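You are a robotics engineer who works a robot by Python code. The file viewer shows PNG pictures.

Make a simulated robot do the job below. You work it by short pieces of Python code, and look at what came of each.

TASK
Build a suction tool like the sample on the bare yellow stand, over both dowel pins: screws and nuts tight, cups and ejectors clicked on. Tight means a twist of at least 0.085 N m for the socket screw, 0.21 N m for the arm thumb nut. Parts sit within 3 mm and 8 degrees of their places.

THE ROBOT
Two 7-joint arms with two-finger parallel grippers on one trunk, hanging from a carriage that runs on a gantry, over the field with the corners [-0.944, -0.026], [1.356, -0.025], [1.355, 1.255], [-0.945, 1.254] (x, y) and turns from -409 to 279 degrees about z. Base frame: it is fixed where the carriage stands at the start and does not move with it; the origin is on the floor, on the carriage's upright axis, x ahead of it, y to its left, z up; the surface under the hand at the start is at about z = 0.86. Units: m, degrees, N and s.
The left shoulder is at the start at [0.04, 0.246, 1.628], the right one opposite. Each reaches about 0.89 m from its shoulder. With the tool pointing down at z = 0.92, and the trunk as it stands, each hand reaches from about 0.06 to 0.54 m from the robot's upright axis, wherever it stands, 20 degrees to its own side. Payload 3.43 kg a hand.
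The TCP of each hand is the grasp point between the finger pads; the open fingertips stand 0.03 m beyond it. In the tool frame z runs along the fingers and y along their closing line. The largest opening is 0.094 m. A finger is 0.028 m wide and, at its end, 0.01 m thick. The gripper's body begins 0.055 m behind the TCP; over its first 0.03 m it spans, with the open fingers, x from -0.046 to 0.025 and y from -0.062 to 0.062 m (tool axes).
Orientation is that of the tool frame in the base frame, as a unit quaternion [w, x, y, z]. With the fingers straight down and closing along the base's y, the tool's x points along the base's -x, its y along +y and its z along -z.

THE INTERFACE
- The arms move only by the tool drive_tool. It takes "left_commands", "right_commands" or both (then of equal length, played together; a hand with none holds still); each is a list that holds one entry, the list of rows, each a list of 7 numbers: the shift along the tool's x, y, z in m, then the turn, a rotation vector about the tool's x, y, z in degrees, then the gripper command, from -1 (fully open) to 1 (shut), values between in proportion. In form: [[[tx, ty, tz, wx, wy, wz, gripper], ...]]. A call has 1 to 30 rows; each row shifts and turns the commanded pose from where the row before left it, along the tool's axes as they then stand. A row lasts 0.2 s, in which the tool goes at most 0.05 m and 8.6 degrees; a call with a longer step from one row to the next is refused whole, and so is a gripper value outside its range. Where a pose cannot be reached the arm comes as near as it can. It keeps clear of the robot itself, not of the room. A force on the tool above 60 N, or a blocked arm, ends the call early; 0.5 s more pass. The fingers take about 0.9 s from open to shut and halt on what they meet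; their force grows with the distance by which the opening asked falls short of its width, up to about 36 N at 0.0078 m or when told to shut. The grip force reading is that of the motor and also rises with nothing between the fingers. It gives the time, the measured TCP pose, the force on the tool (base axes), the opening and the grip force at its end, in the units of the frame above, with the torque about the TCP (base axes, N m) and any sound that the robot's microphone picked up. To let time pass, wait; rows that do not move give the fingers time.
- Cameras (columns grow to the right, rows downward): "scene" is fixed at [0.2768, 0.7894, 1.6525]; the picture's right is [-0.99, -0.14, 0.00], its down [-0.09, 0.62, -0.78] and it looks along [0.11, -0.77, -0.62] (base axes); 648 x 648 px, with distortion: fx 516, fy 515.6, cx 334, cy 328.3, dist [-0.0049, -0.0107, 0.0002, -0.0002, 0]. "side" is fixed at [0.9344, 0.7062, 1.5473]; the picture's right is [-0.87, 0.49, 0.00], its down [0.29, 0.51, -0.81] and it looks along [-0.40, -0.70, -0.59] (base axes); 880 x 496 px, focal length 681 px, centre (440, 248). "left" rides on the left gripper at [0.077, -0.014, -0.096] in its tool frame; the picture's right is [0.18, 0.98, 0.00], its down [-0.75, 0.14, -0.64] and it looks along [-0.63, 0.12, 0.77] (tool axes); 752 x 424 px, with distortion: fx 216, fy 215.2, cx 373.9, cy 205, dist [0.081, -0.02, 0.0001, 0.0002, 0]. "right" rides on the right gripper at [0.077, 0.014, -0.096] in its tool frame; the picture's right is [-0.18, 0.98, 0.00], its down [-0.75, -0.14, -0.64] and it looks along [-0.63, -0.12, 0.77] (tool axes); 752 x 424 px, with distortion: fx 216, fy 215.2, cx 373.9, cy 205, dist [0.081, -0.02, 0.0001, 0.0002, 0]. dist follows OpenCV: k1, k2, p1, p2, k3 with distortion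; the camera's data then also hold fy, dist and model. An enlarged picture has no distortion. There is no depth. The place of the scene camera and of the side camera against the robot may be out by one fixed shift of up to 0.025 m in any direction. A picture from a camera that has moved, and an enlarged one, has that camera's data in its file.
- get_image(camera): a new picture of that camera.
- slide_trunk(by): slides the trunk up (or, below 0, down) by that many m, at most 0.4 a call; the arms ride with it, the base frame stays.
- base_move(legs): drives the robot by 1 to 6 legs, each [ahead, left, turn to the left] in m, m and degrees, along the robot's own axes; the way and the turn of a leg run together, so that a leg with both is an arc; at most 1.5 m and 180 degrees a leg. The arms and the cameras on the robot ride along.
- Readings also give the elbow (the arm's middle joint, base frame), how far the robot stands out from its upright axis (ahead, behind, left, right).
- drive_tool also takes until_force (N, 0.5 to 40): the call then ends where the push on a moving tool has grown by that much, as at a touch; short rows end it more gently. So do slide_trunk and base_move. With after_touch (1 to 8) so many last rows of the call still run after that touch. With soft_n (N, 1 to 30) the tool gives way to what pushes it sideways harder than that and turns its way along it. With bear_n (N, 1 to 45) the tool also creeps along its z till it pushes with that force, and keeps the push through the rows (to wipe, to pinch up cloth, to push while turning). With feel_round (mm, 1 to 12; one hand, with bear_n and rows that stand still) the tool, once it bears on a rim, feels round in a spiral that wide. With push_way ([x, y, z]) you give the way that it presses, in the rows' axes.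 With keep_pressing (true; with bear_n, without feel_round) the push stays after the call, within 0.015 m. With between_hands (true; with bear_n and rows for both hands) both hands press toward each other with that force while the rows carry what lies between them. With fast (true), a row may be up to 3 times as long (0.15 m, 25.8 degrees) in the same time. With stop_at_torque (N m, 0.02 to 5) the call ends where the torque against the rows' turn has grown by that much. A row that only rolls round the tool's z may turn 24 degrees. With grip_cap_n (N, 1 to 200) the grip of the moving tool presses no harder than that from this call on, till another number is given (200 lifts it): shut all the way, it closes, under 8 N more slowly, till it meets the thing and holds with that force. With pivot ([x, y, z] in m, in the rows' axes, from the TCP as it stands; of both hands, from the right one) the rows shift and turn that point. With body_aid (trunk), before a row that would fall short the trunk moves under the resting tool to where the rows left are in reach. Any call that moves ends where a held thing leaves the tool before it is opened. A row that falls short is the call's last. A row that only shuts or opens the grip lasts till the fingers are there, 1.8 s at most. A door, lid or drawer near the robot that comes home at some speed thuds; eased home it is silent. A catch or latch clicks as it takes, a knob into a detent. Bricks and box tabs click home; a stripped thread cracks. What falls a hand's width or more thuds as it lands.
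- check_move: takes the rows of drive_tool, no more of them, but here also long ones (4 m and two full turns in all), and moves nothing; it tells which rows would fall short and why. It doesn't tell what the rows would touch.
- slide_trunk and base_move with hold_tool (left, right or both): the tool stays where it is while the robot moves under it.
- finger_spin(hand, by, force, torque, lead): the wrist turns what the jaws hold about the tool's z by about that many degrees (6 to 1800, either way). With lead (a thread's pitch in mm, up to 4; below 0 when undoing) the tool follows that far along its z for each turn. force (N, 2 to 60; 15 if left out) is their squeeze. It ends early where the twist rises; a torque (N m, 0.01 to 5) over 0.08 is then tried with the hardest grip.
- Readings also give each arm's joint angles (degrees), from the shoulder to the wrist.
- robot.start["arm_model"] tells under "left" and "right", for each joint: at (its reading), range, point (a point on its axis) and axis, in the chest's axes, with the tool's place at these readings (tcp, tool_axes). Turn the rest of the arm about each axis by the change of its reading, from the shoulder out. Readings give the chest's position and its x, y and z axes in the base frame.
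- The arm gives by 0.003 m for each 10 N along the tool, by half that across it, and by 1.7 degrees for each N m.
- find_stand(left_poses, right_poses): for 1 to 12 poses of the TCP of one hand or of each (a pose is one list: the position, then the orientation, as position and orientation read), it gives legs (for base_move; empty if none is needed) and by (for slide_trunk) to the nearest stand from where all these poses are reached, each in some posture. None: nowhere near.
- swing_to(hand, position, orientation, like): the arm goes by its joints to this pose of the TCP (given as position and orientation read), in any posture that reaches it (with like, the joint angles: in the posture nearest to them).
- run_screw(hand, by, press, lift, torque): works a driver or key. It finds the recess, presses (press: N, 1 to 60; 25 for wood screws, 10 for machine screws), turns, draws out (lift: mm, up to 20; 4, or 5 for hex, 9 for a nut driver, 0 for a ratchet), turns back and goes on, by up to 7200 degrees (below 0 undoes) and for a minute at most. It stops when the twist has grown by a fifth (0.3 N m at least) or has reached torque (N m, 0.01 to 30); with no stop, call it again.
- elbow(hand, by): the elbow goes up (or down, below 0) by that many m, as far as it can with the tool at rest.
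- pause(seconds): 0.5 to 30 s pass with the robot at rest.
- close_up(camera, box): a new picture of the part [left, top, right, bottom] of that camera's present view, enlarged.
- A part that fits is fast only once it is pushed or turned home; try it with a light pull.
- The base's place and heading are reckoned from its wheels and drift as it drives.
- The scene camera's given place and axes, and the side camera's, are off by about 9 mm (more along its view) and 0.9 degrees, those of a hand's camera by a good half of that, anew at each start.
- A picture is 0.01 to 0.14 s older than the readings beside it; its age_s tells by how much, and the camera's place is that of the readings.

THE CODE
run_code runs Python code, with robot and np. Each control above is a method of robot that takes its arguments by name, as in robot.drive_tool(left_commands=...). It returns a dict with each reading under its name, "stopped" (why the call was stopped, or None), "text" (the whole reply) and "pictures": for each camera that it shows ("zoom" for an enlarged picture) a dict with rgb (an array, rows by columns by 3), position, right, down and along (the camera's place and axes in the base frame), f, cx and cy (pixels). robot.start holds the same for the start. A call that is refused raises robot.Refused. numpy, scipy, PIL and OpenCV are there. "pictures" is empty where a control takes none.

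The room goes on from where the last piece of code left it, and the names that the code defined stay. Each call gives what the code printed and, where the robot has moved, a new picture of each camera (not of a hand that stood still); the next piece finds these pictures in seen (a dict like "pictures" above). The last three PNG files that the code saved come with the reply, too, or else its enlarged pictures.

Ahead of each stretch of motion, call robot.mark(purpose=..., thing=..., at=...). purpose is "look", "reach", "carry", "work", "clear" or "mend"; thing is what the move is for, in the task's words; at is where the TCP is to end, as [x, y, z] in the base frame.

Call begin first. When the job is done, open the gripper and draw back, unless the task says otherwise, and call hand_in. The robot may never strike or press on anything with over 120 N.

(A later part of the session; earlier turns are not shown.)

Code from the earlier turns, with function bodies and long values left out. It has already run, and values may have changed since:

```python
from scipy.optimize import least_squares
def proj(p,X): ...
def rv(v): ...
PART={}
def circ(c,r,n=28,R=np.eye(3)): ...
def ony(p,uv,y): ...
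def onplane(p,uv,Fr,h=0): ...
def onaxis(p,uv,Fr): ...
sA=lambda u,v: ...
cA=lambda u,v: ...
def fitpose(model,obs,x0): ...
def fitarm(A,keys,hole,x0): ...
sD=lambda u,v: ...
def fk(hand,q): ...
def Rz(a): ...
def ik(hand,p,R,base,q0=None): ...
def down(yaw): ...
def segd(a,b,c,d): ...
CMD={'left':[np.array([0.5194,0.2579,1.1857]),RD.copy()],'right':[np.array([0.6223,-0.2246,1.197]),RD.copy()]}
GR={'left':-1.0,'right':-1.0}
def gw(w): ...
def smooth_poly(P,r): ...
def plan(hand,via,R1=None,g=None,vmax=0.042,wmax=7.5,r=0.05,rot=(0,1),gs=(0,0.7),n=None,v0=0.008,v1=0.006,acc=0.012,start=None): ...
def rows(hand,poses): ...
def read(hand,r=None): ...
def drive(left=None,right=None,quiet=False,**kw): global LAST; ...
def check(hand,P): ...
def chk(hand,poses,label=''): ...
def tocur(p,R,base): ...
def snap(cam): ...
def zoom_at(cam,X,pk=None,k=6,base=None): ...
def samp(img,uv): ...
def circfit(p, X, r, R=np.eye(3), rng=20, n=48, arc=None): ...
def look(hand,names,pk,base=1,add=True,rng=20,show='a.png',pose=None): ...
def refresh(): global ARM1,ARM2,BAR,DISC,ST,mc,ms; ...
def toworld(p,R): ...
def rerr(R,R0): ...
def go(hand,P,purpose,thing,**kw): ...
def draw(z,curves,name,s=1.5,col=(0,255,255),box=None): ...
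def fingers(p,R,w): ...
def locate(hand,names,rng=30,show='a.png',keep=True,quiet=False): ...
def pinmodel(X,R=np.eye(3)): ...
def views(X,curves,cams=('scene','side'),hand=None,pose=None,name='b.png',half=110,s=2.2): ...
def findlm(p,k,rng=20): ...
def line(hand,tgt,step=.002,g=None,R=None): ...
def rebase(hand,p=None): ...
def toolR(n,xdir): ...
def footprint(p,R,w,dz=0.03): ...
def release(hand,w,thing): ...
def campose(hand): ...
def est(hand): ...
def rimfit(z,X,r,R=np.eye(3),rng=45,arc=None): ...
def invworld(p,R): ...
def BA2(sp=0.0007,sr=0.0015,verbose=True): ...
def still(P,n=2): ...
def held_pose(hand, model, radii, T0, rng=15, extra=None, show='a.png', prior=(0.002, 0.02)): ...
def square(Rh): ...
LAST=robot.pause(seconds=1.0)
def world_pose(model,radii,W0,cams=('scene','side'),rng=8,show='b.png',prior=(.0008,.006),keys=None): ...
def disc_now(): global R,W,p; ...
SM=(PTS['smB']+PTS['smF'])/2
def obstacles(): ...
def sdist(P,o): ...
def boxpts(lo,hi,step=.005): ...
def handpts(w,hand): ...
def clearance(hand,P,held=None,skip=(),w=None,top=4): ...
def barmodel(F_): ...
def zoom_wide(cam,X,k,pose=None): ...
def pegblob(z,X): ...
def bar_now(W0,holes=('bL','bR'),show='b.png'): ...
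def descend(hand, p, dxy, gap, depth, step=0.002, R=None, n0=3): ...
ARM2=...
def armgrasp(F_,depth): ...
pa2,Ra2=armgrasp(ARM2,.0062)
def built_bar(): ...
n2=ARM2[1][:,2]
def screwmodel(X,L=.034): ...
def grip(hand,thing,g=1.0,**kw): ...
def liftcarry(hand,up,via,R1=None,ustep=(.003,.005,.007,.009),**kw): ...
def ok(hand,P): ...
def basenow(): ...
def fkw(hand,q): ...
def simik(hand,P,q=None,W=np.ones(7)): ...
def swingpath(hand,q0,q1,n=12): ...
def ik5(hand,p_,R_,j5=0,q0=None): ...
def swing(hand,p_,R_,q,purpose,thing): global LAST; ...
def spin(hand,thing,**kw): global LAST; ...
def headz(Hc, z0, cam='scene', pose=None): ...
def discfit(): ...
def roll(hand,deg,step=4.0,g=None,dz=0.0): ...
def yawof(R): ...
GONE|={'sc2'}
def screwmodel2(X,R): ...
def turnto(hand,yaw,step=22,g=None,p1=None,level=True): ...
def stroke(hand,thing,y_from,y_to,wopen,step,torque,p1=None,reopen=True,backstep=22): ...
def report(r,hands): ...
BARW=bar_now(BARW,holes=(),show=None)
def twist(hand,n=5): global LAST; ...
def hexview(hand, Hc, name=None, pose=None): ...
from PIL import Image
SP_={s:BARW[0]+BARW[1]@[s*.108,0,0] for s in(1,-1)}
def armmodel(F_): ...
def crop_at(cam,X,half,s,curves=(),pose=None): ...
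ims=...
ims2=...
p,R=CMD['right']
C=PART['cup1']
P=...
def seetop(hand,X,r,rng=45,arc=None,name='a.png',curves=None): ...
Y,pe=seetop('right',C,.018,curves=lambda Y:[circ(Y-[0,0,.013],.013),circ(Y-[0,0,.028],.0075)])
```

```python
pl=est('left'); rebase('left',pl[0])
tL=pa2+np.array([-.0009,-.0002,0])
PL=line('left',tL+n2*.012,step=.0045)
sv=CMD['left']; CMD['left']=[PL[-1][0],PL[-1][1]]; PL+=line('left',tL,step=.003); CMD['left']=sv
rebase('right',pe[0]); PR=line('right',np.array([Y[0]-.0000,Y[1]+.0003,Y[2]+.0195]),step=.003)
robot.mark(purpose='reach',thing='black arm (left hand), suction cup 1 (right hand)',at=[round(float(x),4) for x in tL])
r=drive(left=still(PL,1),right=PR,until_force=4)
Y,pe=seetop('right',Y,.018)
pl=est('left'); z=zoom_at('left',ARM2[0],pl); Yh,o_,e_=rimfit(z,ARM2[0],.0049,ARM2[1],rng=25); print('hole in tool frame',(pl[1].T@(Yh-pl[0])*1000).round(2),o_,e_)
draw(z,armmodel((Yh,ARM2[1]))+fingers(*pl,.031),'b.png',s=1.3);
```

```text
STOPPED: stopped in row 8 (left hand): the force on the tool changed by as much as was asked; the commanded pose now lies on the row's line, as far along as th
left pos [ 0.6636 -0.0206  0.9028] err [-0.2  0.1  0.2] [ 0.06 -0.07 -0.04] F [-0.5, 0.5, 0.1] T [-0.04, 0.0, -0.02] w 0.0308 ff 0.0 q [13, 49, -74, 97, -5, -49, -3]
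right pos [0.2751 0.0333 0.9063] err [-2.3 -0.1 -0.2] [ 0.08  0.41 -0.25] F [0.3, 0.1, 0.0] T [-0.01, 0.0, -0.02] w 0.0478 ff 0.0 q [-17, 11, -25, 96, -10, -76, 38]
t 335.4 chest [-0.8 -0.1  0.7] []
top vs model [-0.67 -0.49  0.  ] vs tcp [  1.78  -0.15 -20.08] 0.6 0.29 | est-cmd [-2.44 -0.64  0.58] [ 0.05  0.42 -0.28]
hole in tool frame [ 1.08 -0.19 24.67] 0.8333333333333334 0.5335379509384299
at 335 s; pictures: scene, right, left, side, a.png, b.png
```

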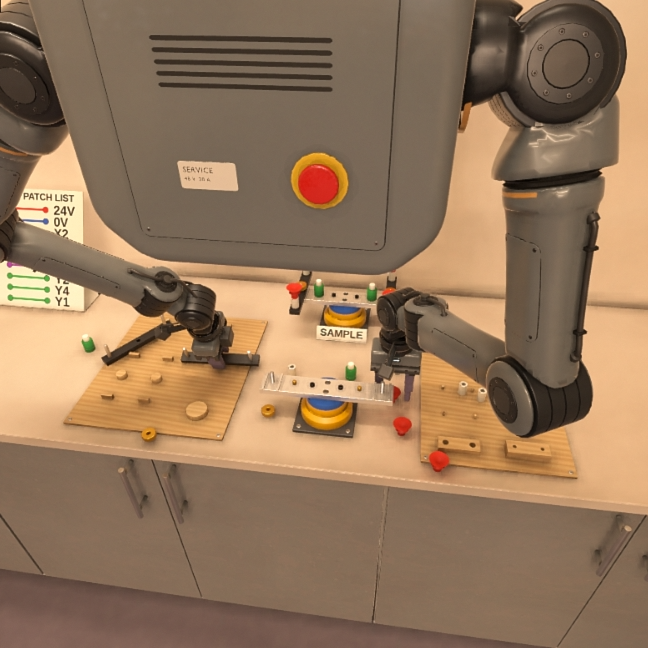

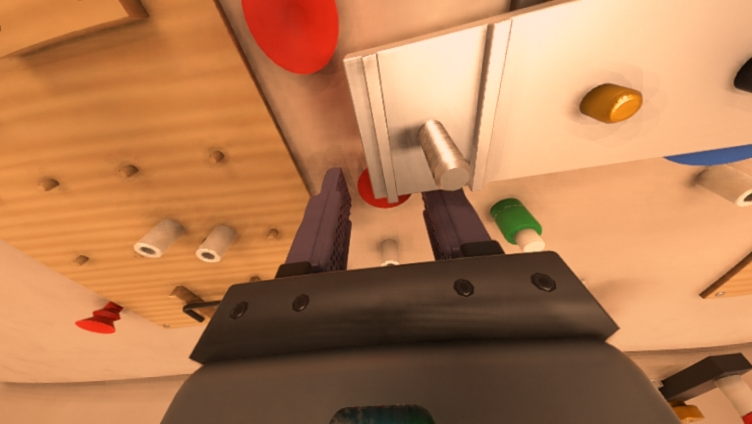

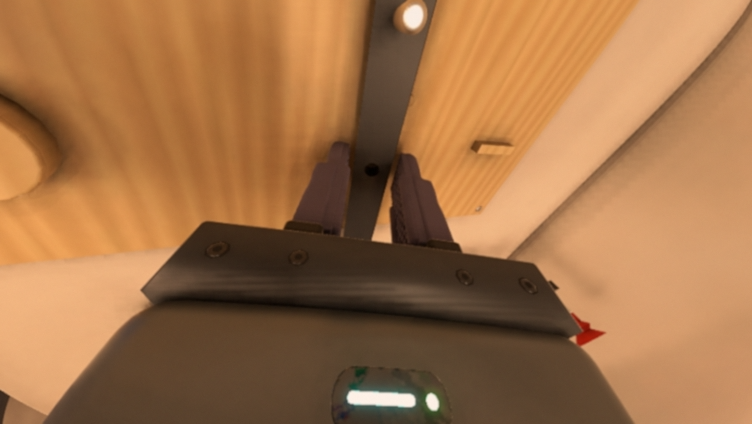

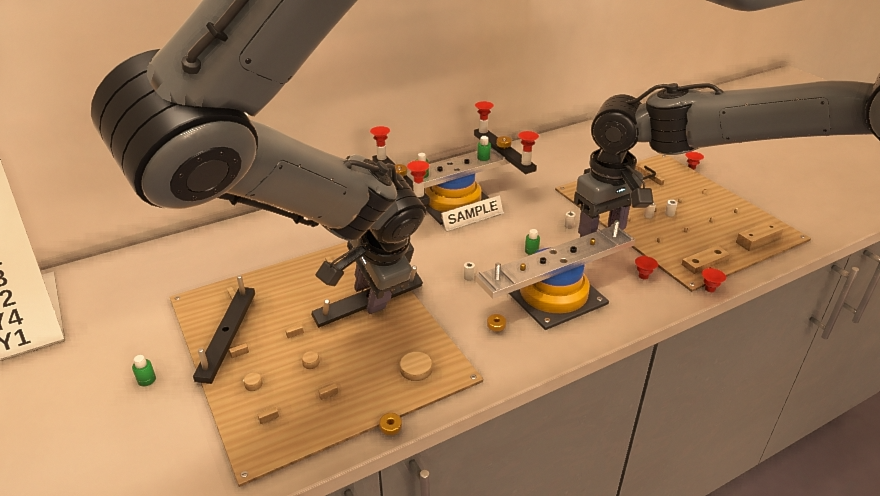

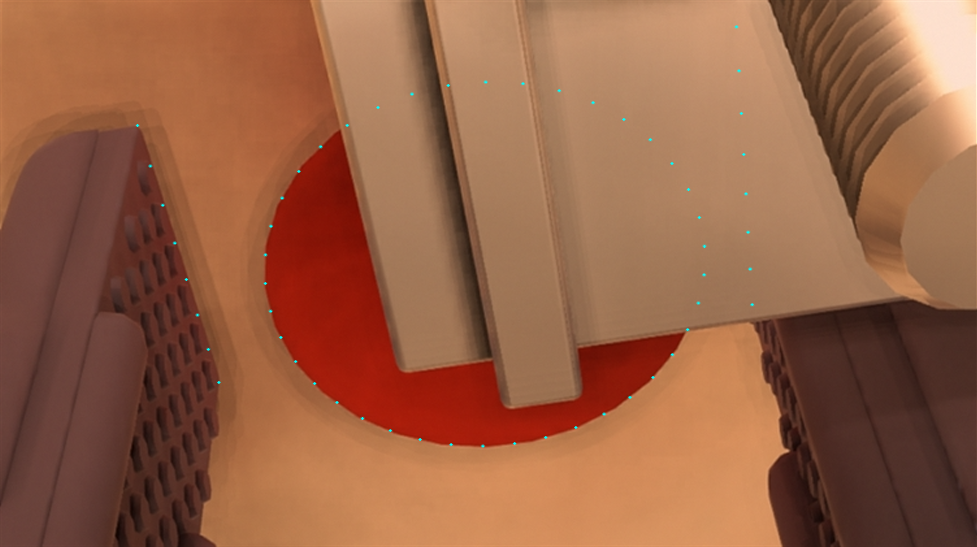

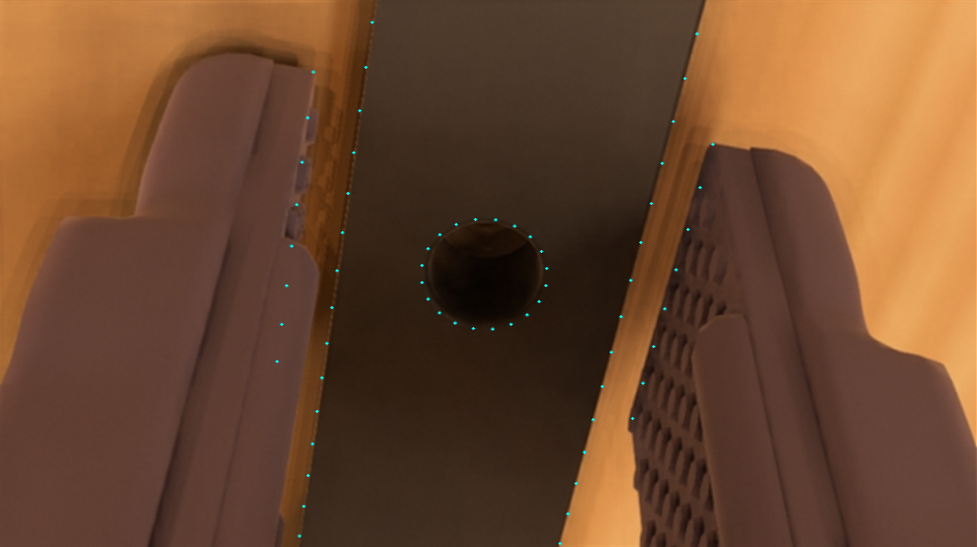

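```python
rebase('left'); pL,RL=CMD['left']; pR,RR=CMD['right']; pR=pR+[.0018,0,0]
robot.mark(purpose='reach',thing='black arm (left hand), suction cup 1 (right hand)',at=[round(float(x),4) for x in pL])
drive(left=[(pL,RL,GR['left'])]*2+[(pL,RL,1.0)],right=[(pR,RR,gw(.044))]*2+[(pR,RR,1.0)])
Y,pe=seetop('right',Y,.018)
pl=est('left'); z=zoom_at('left',Yh,pl); Yh,o_,e_=rimfit(z,Yh,.0047,ARM2[1],rng=25); print('hole in tool frame',(pl[1].T@(Yh-pl[0])*1000).round(2),o_,e_)
draw(z,armmodel((Yh,ARM2[1])),'b.png',s=1.3);
```

```text
left pos [ 0.6636 -0.0204  0.9028] err [-0.   0.2  0. ] [ 0.06 -0.07 -0.04] F [0.24, -0.09, 0.5] T [-0.03, -0.02, -0.01] w 0.0231 ff 36.0 q [13, 49, -74, 97, -5, -49, -4]
right pos [0.2774 0.0332 0.9065] err [-1.8 -0.2 -0. ] [ 0.24  0.41 -0.33] F [-0.1, 0.02, -0.08] T [0.0, 0.03, 0.01] w 0.0333 ff 35.9 q [-17, 11, -25, 96, -10, -76, 38]
t 336.9 chest [-0.8  0.   0.8] []
top vs model [0.17 0.07 0.  ] vs tcp [ -0.46  -0.39 -19.98] 0.58 0.93 | est-cmd [-1.84 -0.34  0.48] [ 0.22  0.49 -0.33]
hole in tool frame [ 1.13 -0.2  24.74] 0.7916666666666666 1.0104932218850184
at 337 s; pictures: scene, right, left, side, a.png, b.png
```

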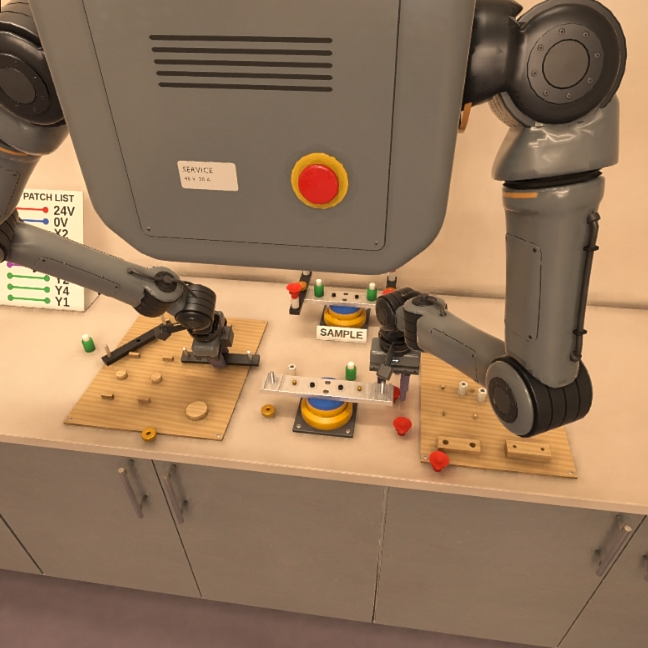

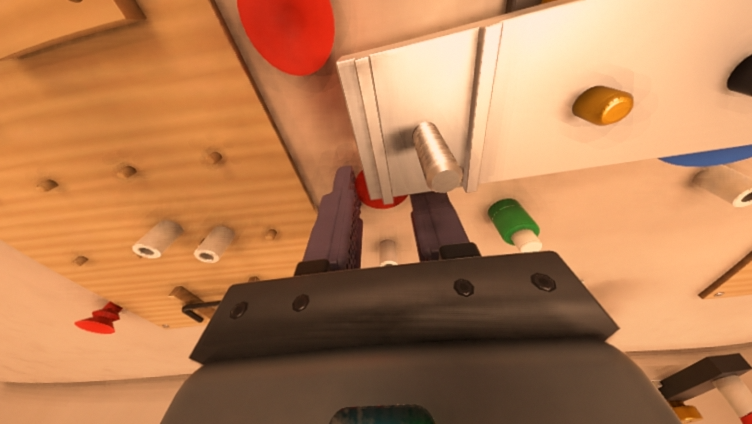

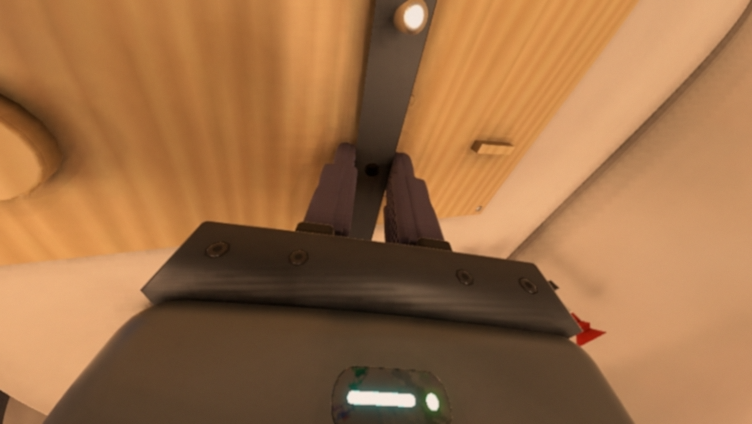

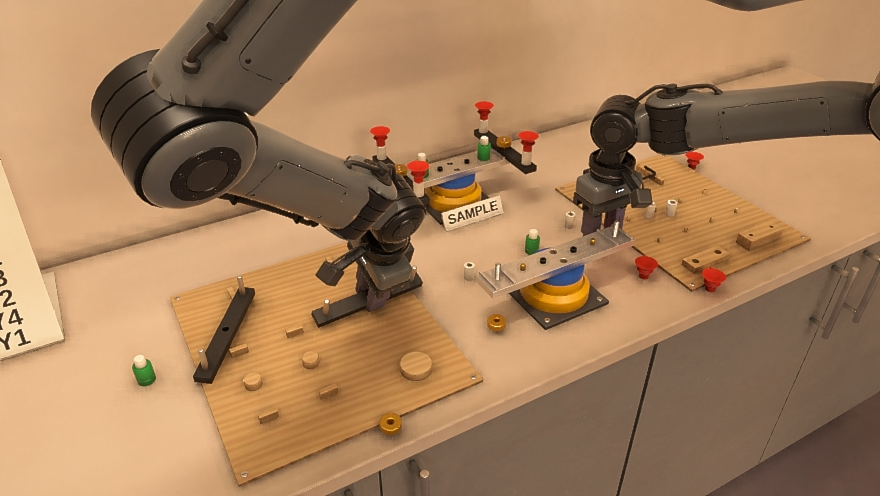

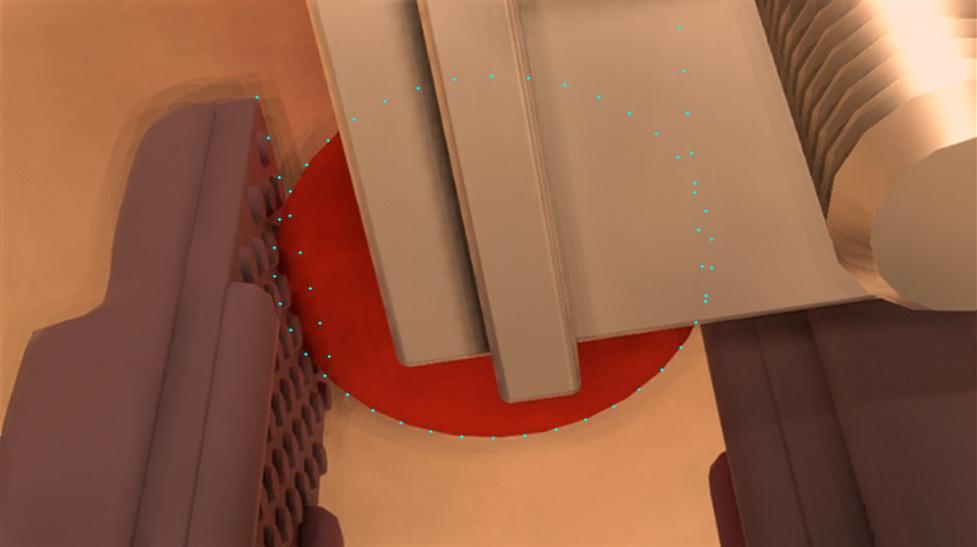

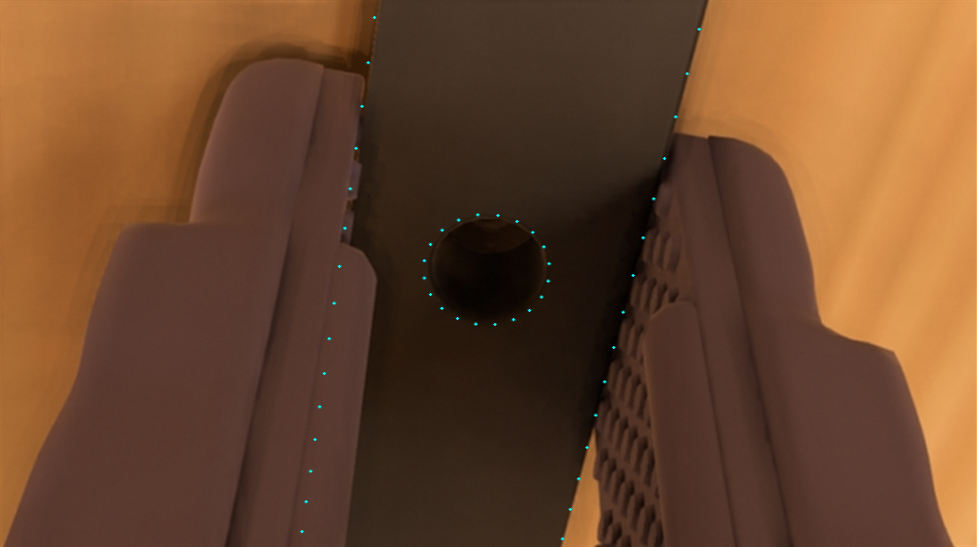

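```python
GONE|={'arm2','cup1'}
rebase('right'); rebase('left')
TA=np.array([.0011,-.0002,.0247])
heldA=np.vstack([boxpts((-.0875,-.012,0),(.0875,.012,.012),.008)]+[boxpts((s*.072-.004,-.004,-.035),(s*.072+.004,.004,0),.008) for s in(1,-1)])+TA
heldC=np.vstack([circ([0,0,.02],.018,16),circ([0,0,.033],.013,12),circ([0,0,.048],.0075,8)])
pL,RL=CMD['left']; pR,RR=CMD['right']
Rt=down(90+yawof(BARW[1])); tgt=SP_[-1]+[0,0,.027+.007+.012]-Rt@TA
PL=liftcarry('left',.02,[pL+[-.005,0,.095],np.array([.47,.045,1.02]),tgt+[.02,-.005,.016],tgt],Rt,rot=(.12,.85),vmax=.036)
RWAIT=np.array([.085,.0,.985])
PR=liftcarry('right',.012,[pR+[-.002,-.002,.07],RWAIT],down(90),vmax=.03)
clearance('left',PL,held=heldA,w=.024,top=6); clearance('right',PR,held=heldC,w=.034,top=6)
print(simik('left',PL)[::3].round().astype(int)); print(ok('left',PL),ok('right',PR))
```

```text
21 rows; clearance mm: [('LB', np.float64(0.1), 0), ('table', np.float64(6.1), 0), ('stud-1', np.float64(7.0), 20), ('stud1', np.float64(15.2), 12), ('mybar', np.float64(34.0), 20), ('peg-1', np.float64(36.3), 20)]
13 rows; clearance mm: [('table', np.float64(0.6), 0), ('mybar', np.float64(10.0), 4), ('stud-1', np.float64(21.2), 0), ('peg-1', np.float64(29.8), 0), ('RB', np.float64(38.5), 0), ('sl3', np.float64(43.8), 9)]
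[[ 13  50 -74  98  -5 -49  -3]
 [ 13  51 -73 101  -7 -51  -2]
 [ 11  54 -64 114 -24 -61  14]
 [ -2  35 -43 115 -46 -79  38]
 [ -8  19 -40 113 -40 -92  46]
 [ -7   9 -46 107 -29 -96  61]
 [ -3   0 -55  97 -21 -96  75]]
21 left hand would fall short: row 18, 19, 20, 21 (row 18: the arm would meet the other arm; short by 0.008 m and 2.0 degrees; the last pose is in reach with the trunk moved by -0.2 m; with body_aid the 
13 every row is in reach
False True
at 337 s; pictures: scene, side
```

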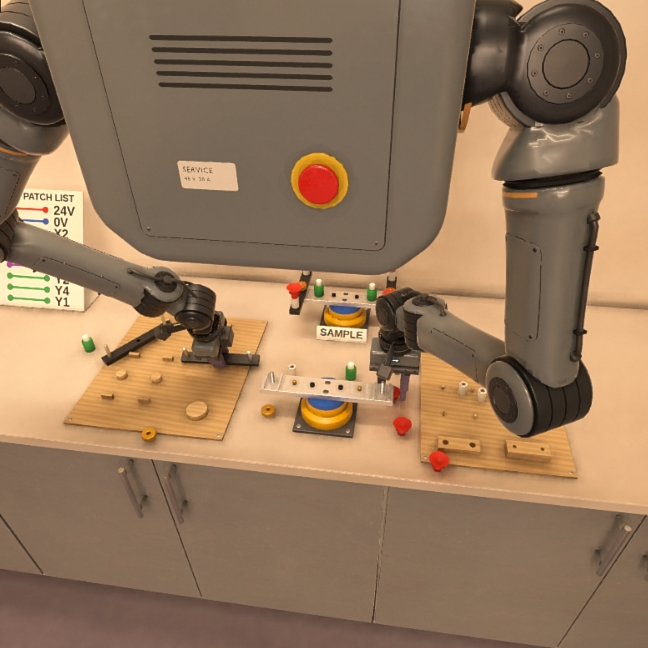

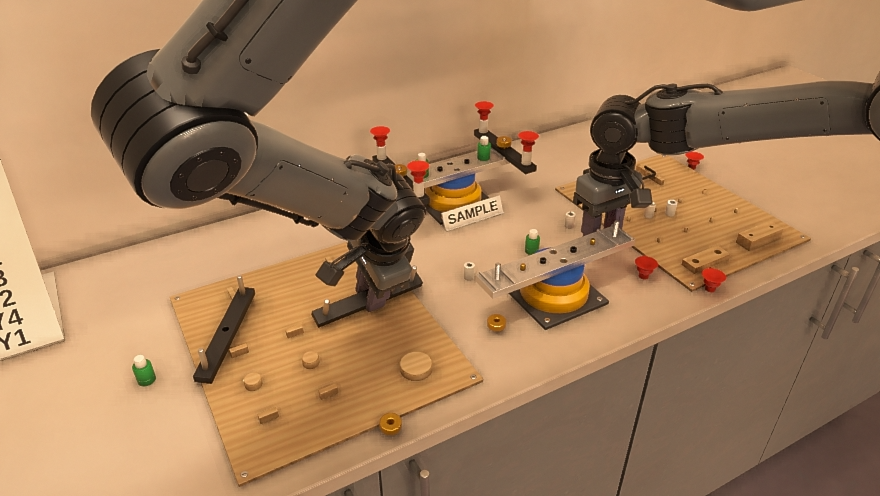

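```python
def ok2(PL,PR):
    n=max(len(PL),len(PR)); PL=list(PL)+[PL[-1]]*(n-len(PL)); PR=list(PR)+[PR[-1]]*(n-len(PR))
    a=robot.check_move(left_commands=[rows('left',PL[:30])],right_commands=[rows('right',PR[:30])]); print(n,a['text'][:250]); return 'short' not in a['text']
if ok2(PL,PR):
    robot.mark(purpose='carry',thing='black arm to its stud (left hand); suction cup 1 lifted clear (right hand)',at=[round(float(x),4) for x in tgt])
    drive(left=still(PL,1),right=PR)
    pl=est('left'); print('est-cmd',((pl[0]-CMD['left'][0])*1000).round(2),rerr(pl[1],CMD['left'][1]))
```

```text
21 every row is in reach
left pos [0.2964 0.0835 1.0033] err [-1.2  1.5 -0.3] [-0.16 -0.   -0.36] F [0.4, 0.0, -1.3] T [0.03, -0.02, 0.01] w 0.0231 ff 36.4 q [0, -2, -61, 91, -13, -93, 74]
right pos [ 8.360e-02 -4.000e-04  9.869e-01] err [-1.4 -0.4  1.9] [ 0.24  0.41 -0.33] F [0.0, 1.0, -0.4] T [0.01, 0.01, 0.0] w 0.0333 ff 35.9 q [-18, -7, 22, 108, -25, -89, 2]
t 341.7 chest [-0.7  0.   0.8] []
est-cmd [-1.03  0.92  0.12] [-0.05  0.05 -0.32]
at 342 s; pictures: scene, right, left, side
```

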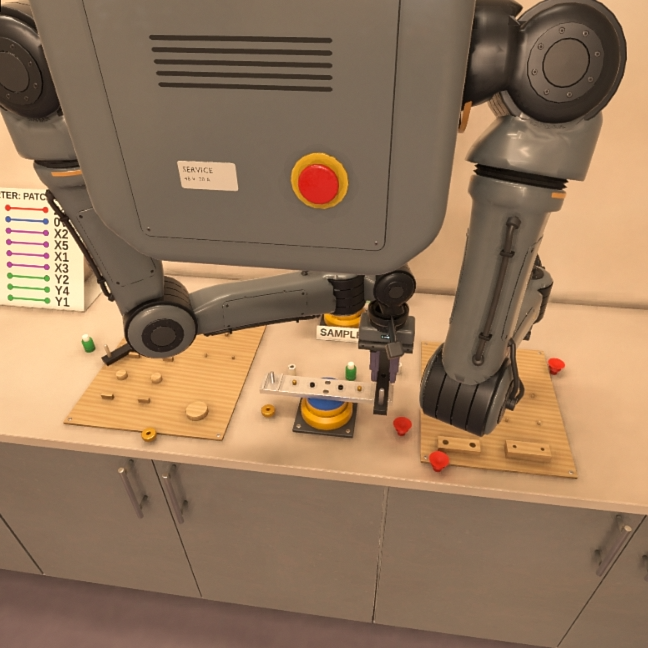

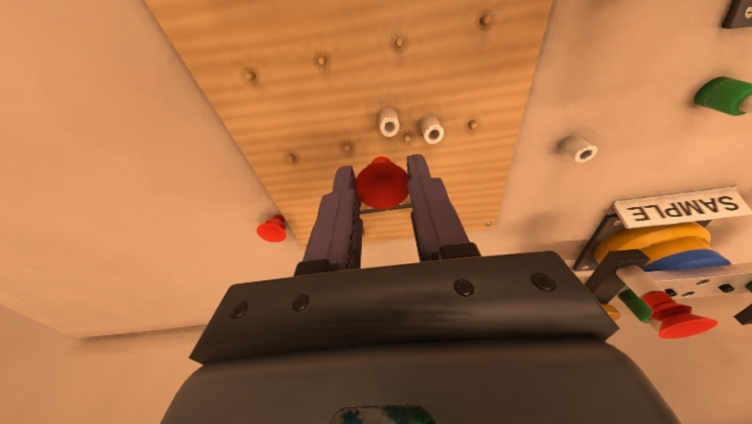

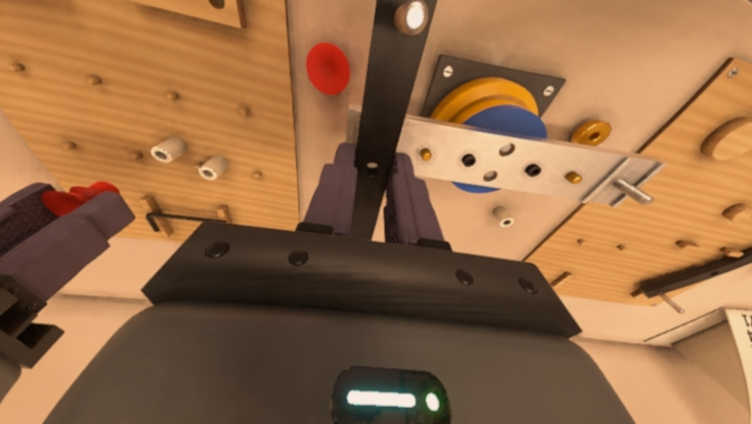

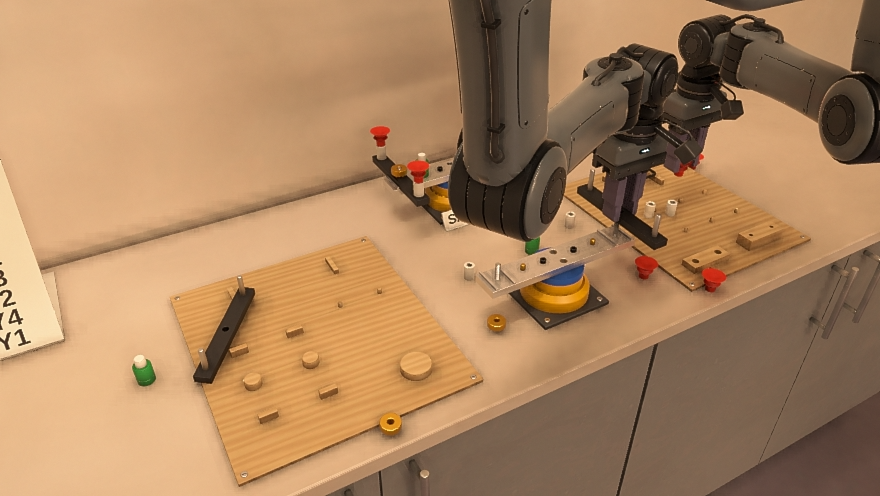

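```python
pl=locate('left',['st_fl','st_fr','RB_fl','RB_bl','RB_fr','RB_br','LB_fr','w1','w2'],show=None)
RA=np.diag([1,-1,-1.])
AW=(pl[0]+pl[1]@TA,pl[1]@RA)
z=zoom_at('left',AW[0],pl); Yh,o_,e_=rimfit(z,AW[0],.0047,AW[1],rng=25); print('hole in tool frame',(pl[1].T@(Yh-pl[0])*1000).round(2),o_,e_)
AW=(Yh,AW[1]); print('hole vs stud',((Yh-SP_[-1])*1000).round(2),'yaw',yawof(AW[1]))
stud=lambda s:[circ(SP_[s]+[0,0,.027],.003,20),circ(SP_[s]+[0,0,.026],.004,20),circ(SP_[s],.004,20)]
ims=[draw(z,armmodel(AW)+stud(-1),None,s=1.17)[:495]]
for c in('side',): ims.append(draw(zoom_at(c,AW[0]),armmodel(AW)+stud(-1),None,s=1)[:495])
Image.fromarray(np.hstack(ims)).save('a.png')
draw(zoom_at('scene',AW[0]),armmodel(AW)+stud(-1),'b.png',s=1.6);
```

```text
L41 used {'st_fl': 0.2, 'st_fr': 0.1, 'LB_fr': 0.0} 
  true [0.2971 0.0842 1.0037] vs read [0.7 0.7 0.4] vs cmd [-0.5   2.13  0.11] [-0.13 -0.04 -0.32]
hole in tool frame [ 1.24 -0.05 24.7 ] 0.8958333333333334 0.7832250364141768
hole vs stud [-0.33  2.22 46.11] yaw 89.64108362504996
Traceback (most recent call last):
  File "code109", line 9, in <module>
    Image.fromarray(np.hstack(ims)).save('a.png')
                    ~~~~~~~~~^^^^^
ValueError: all the input array dimensions except for the concatenation axis must match exactly, but along dimension 0, the array at index 0 has size 492 and the array at index 1 has size 495
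at 342 s; pictures: 779_zoom.png, 780_zoom.png, 781_zoom.png
```

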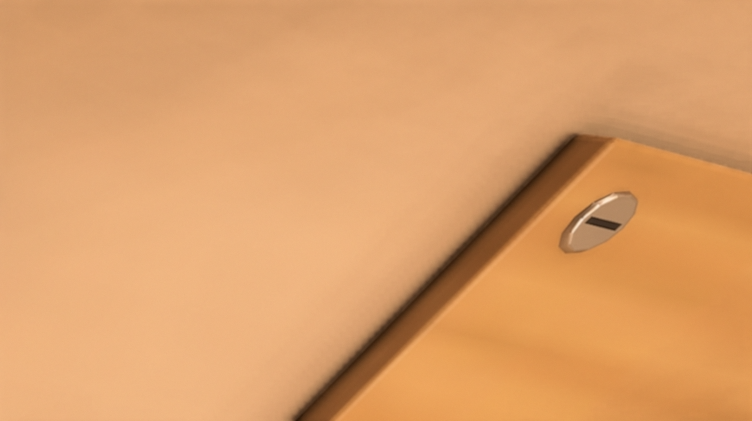

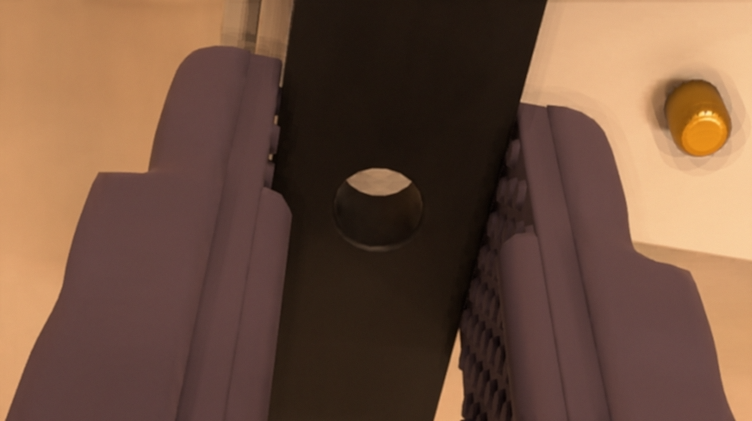

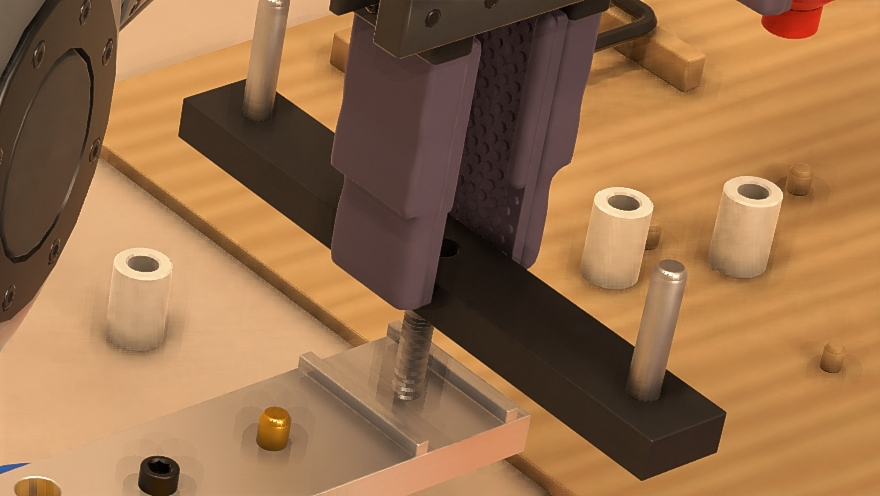

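```python
def hs(ims):
    h=min(i.shape[0] for i in ims); return np.hstack([i[:h] for i in ims])
draw(zoom_at('side',AW[0]),armmodel(AW)+stud(-1),'a.png',s=1.7); draw(zoom_at('scene',AW[0]),armmodel(AW)+stud(-1),'b.png',s=1.6);
```

```text
at 342 s; pictures: a.png, b.png
```

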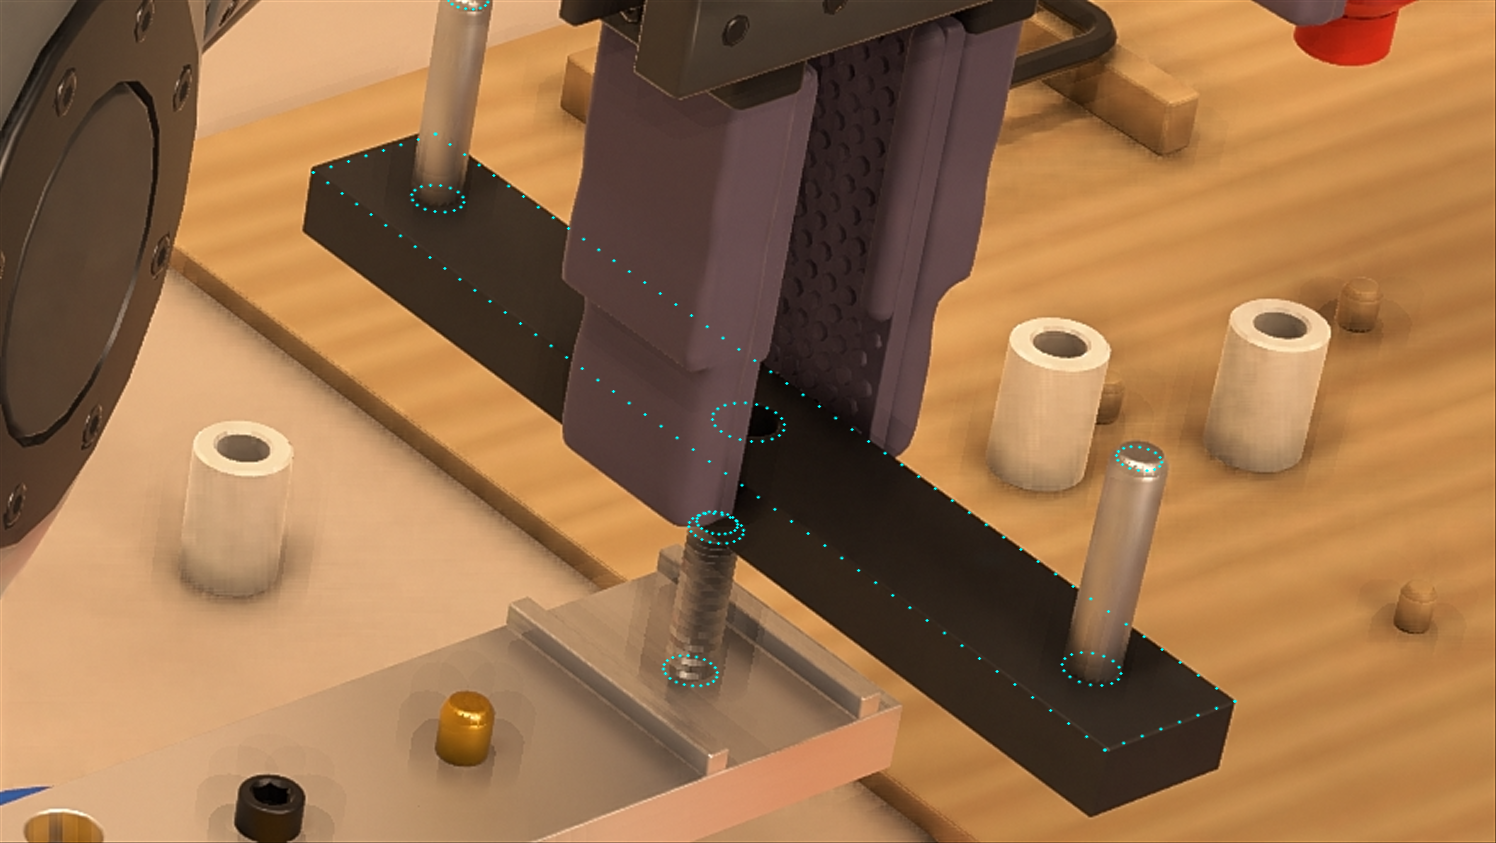

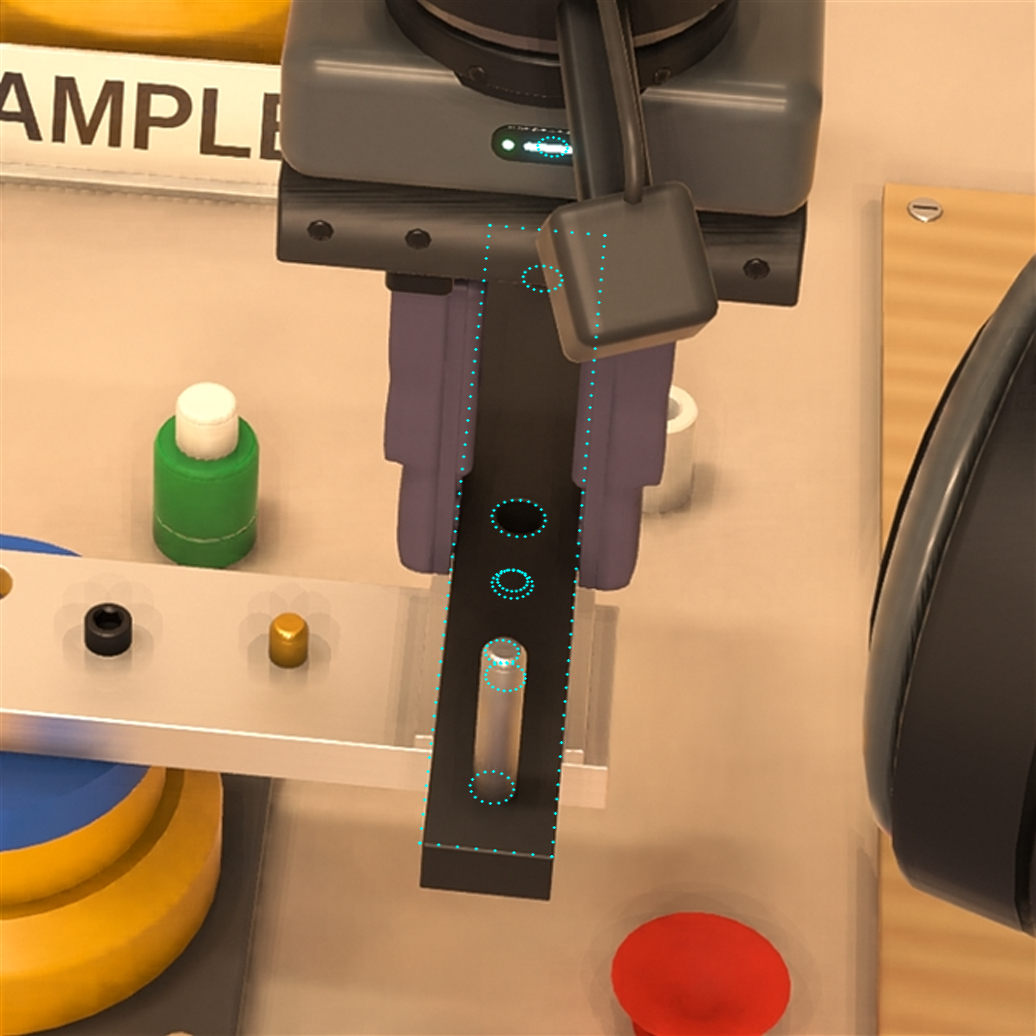

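```python
R1=Rz(.3)@CMD['left'][1]
P=descend('left',pl[0],np.array([.0005,-.0019]),.0071,.027+.001,step=.0025,R=R1)
r=go('left',P,'carry','black arm',until_force=5)
pe=est('left'); print('arm top over bar',((pe[0]+pe[1]@TA-SP_[-1])*1000).round(2))
```

```text
STOPPED: stopped in row 16 (left hand): the force on the tool changed by as much as was asked; the commanded pose now lies on the row's line, as far along as t
left pos [0.2972 0.0814 0.9702] err [-0.4 -0.9  1.6] [ 0.16  0.   -0.18] F [-0.4, 0.6, 0.6] T [0.07, 0.05, 0.02] w 0.0231 ff 36.0 q [2, -2, -62, 85, -12, -87, 74]
t 345.8 chest [-0.8  0.   0.8] []
arm top over bar [-0.57 -0.73 12.98]
at 346 s; pictures: scene, left, side
```

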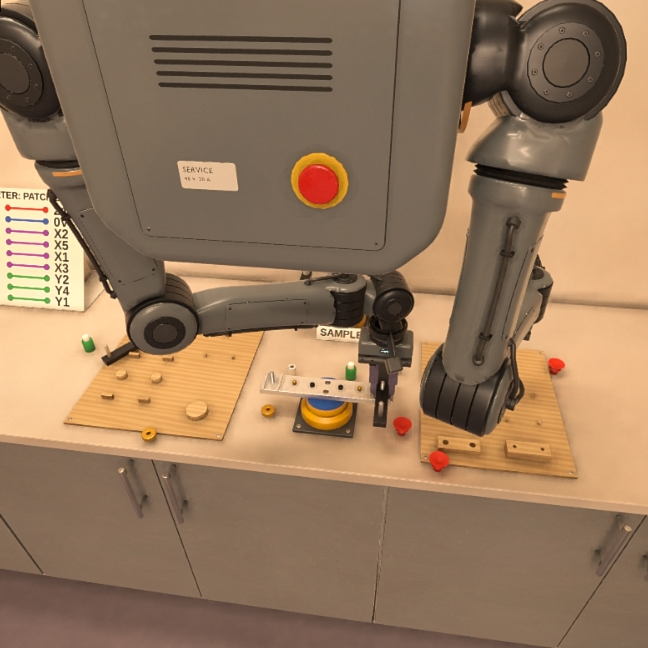

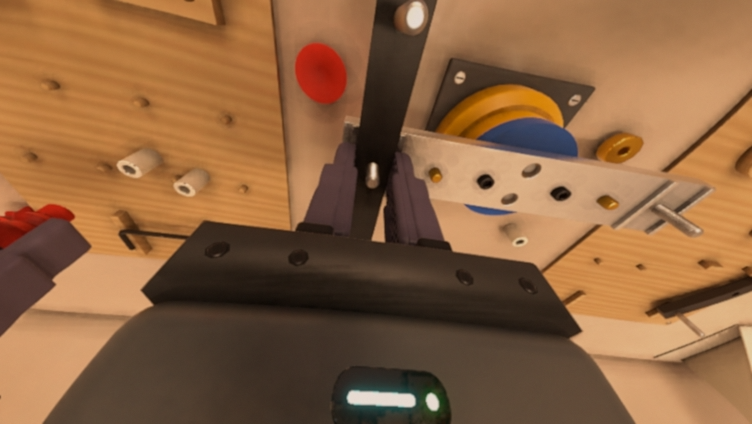

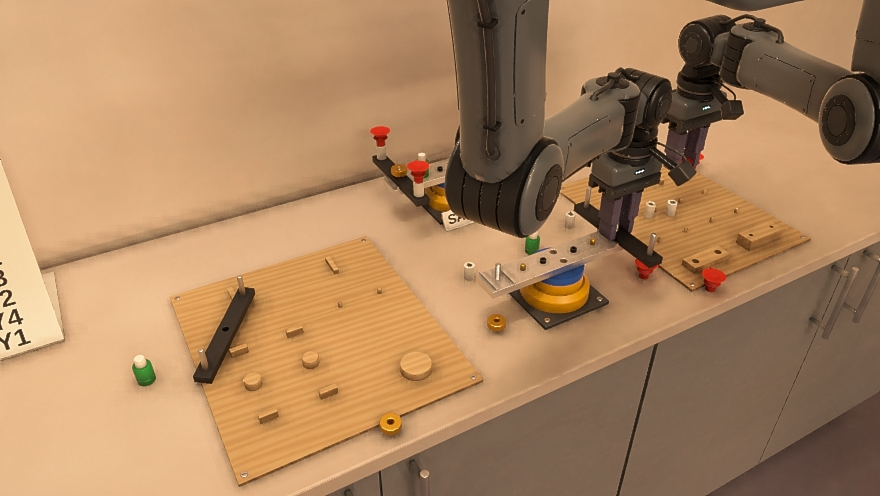

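```python
AW=(SP_[-1]+[0,0,.012],Rz(90)@np.eye(3))
Image.fromarray(hs([draw(zoom_at('side',AW[0]),armmodel(AW),None,s=1.3),draw(zoom_at('scene',AW[0]),armmodel(AW),None,s=1)])).save('a.png')
def nutmodel(c,R,ph=0):
    a=ph+np.arange(13)*np.pi/6; r=.013/np.cos(np.pi/12); V=np.stack([r*np.cos(a),r*np.sin(a),0*a],1)
    E=np.concatenate([V[i]+(V[i+1]-V[i])*np.linspace(0,1,4,endpoint=False)[:,None] for i in range(12)])
    return [c+(E+[0,0,-.0008])@R.T,c+(E+[0,0,-.0095])@R.T,circ(c,.005,20,R)]
X=PART['nut2']
zs={c:zoom_at(c,X) for c in('scene','side')}
Image.fromarray(hs([draw(zs[c],nutmodel(X,np.eye(3)),None,s=4,box=(*(proj(zs[c],X)-[90,70]),*(proj(zs[c],X)+[90,110]))) for c in zs])).save('b.png')
```

```text
at 346 s; pictures: a.png, b.png
```

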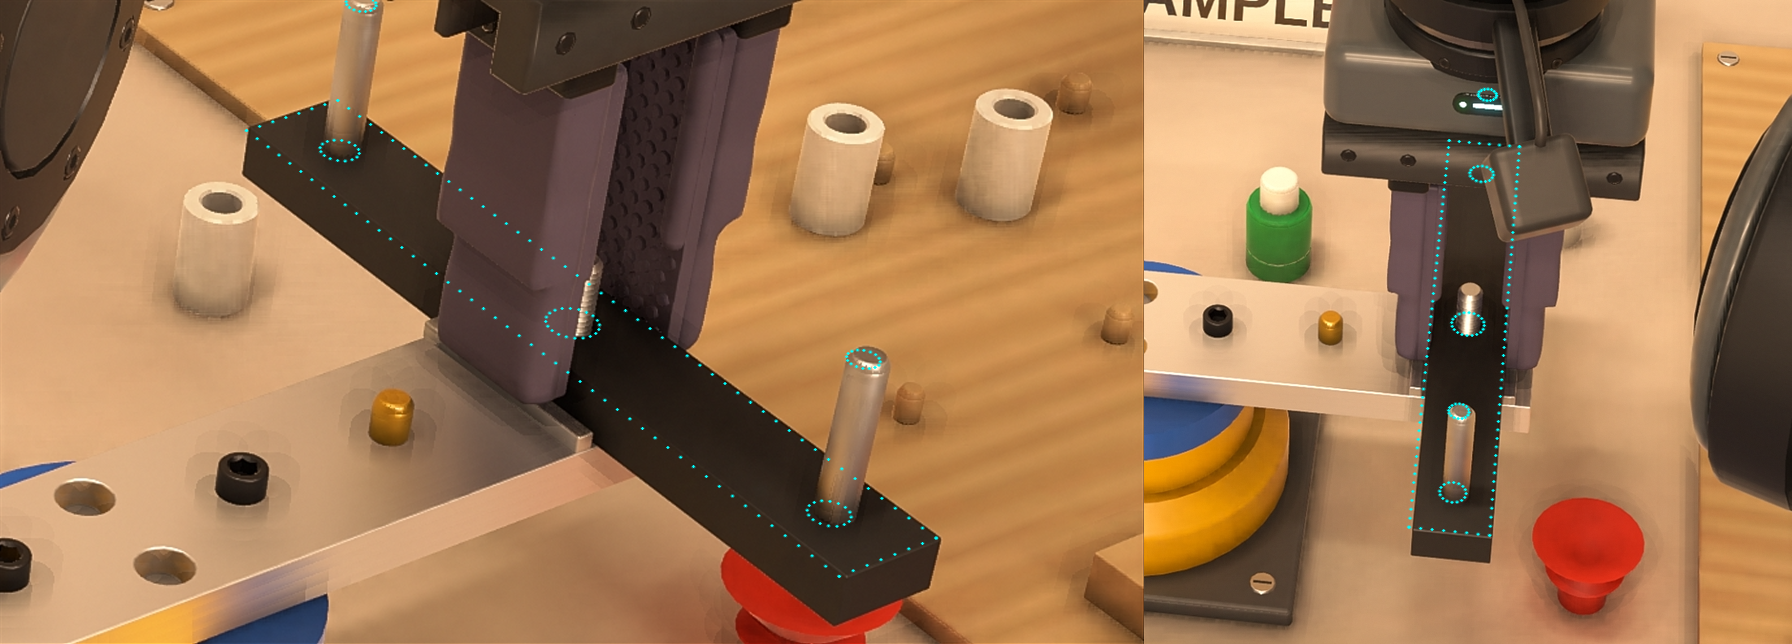

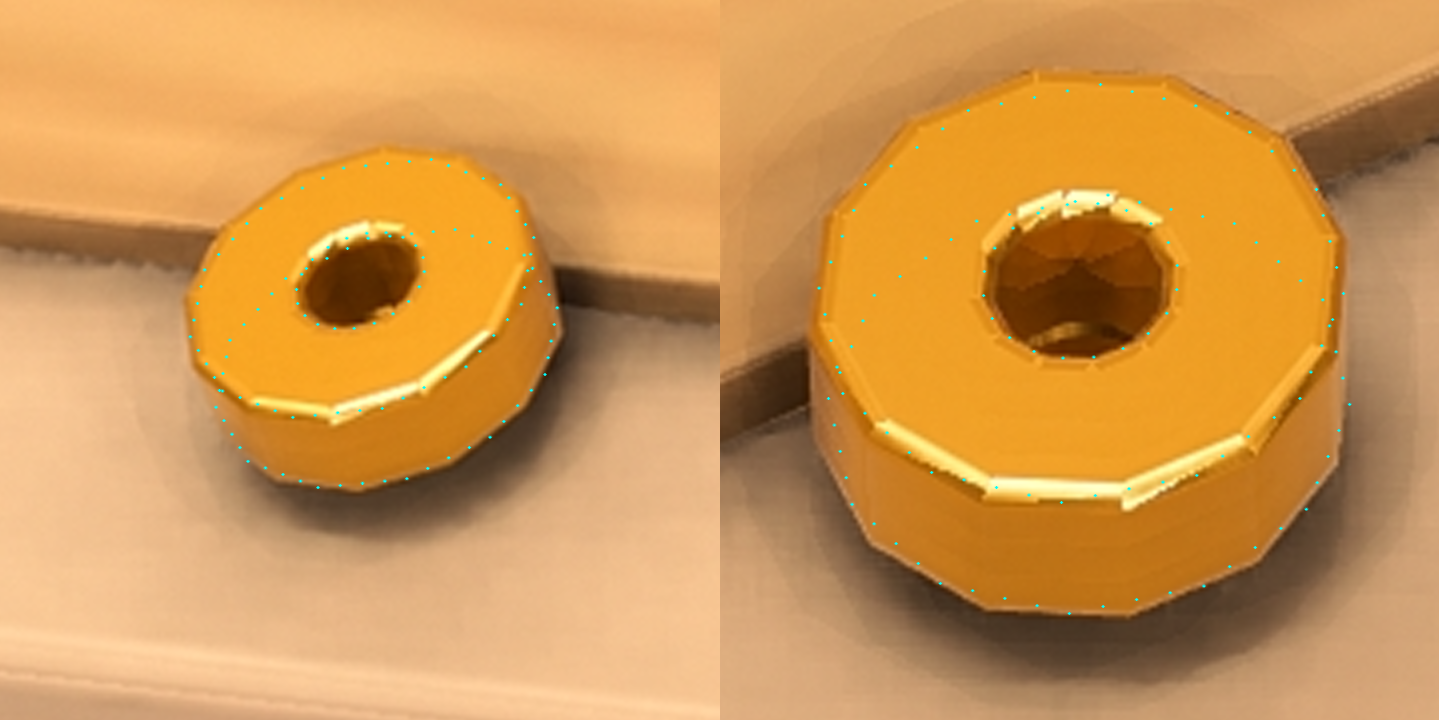

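```python
def px(c,pts,off): return (np.array(pts,float)-[off,0])/4+(proj(zs[c],X)-[90,70])
st=px('side',[(1040,82),(1170,88),(1280,147),(1335,240),(1322,345),(1243,437),(1125,487),(990,478),(882,420),(823,322),(838,218),(917,130)],720)
sb=px('side',[(1338,462),(1258,560),(1130,617),(990,608),(872,543),(815,435)],720)
ct=px('scene',[(252,398),(333,408),(422,383),(487,332)],0); cb=px('scene',[(358,492),(450,466),(527,405),(563,330),(270,480)],0)
def verts(x,r,h):
    a=x[5]+np.arange(12)*np.pi/6; return X+x[:3]+np.stack([r*np.cos(a),r*np.sin(a),0*a+h],1)@rv([x[3],x[4],0]).T
def near(U,V): d=U[:,None]-V[None]; i=np.linalg.norm(d,axis=-1).argmin(1); return d[np.arange(len(U)),i].ravel()
def res(x): return np.r_[near(st,proj(zs['side'],verts(x,x[6],0))),near(sb,proj(zs['side'],verts(x,x[7],x[8]))),near(ct,proj(zs['scene'],verts(x,x[6],0))),near(cb,proj(zs['scene'],verts(x,x[7],x[8])))]
best=min((least_squares(res,[0,0,0,0,0,ph,.0128,.0135,-.0095],x_scale=[.001]*3+[.1]*3+[.001]*3) for ph in np.arange(0,.52,.1)),key=lambda s:s.cost)
x=best.x; print((x[:3]*1000).round(2),np.degrees(x[3:6]).round(1),(x[6:]*1000).round(2),best.fun.std())
NUT2=(X+x[:3],rv([x[3],x[4],0]),x[5]); print(NUT2[0],NUT2[1][:,2])
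```

```text
[-0.    0.01 -0.06] [-1.8 -0.6 13.8] [13.1  14.07 -9.01] 0.5447638911688973
[0.73806712 0.194427   0.87441215] [-0.01126512  0.03164269  0.99943576]
at 346 s; pictures: none, as the robot has not moved
```

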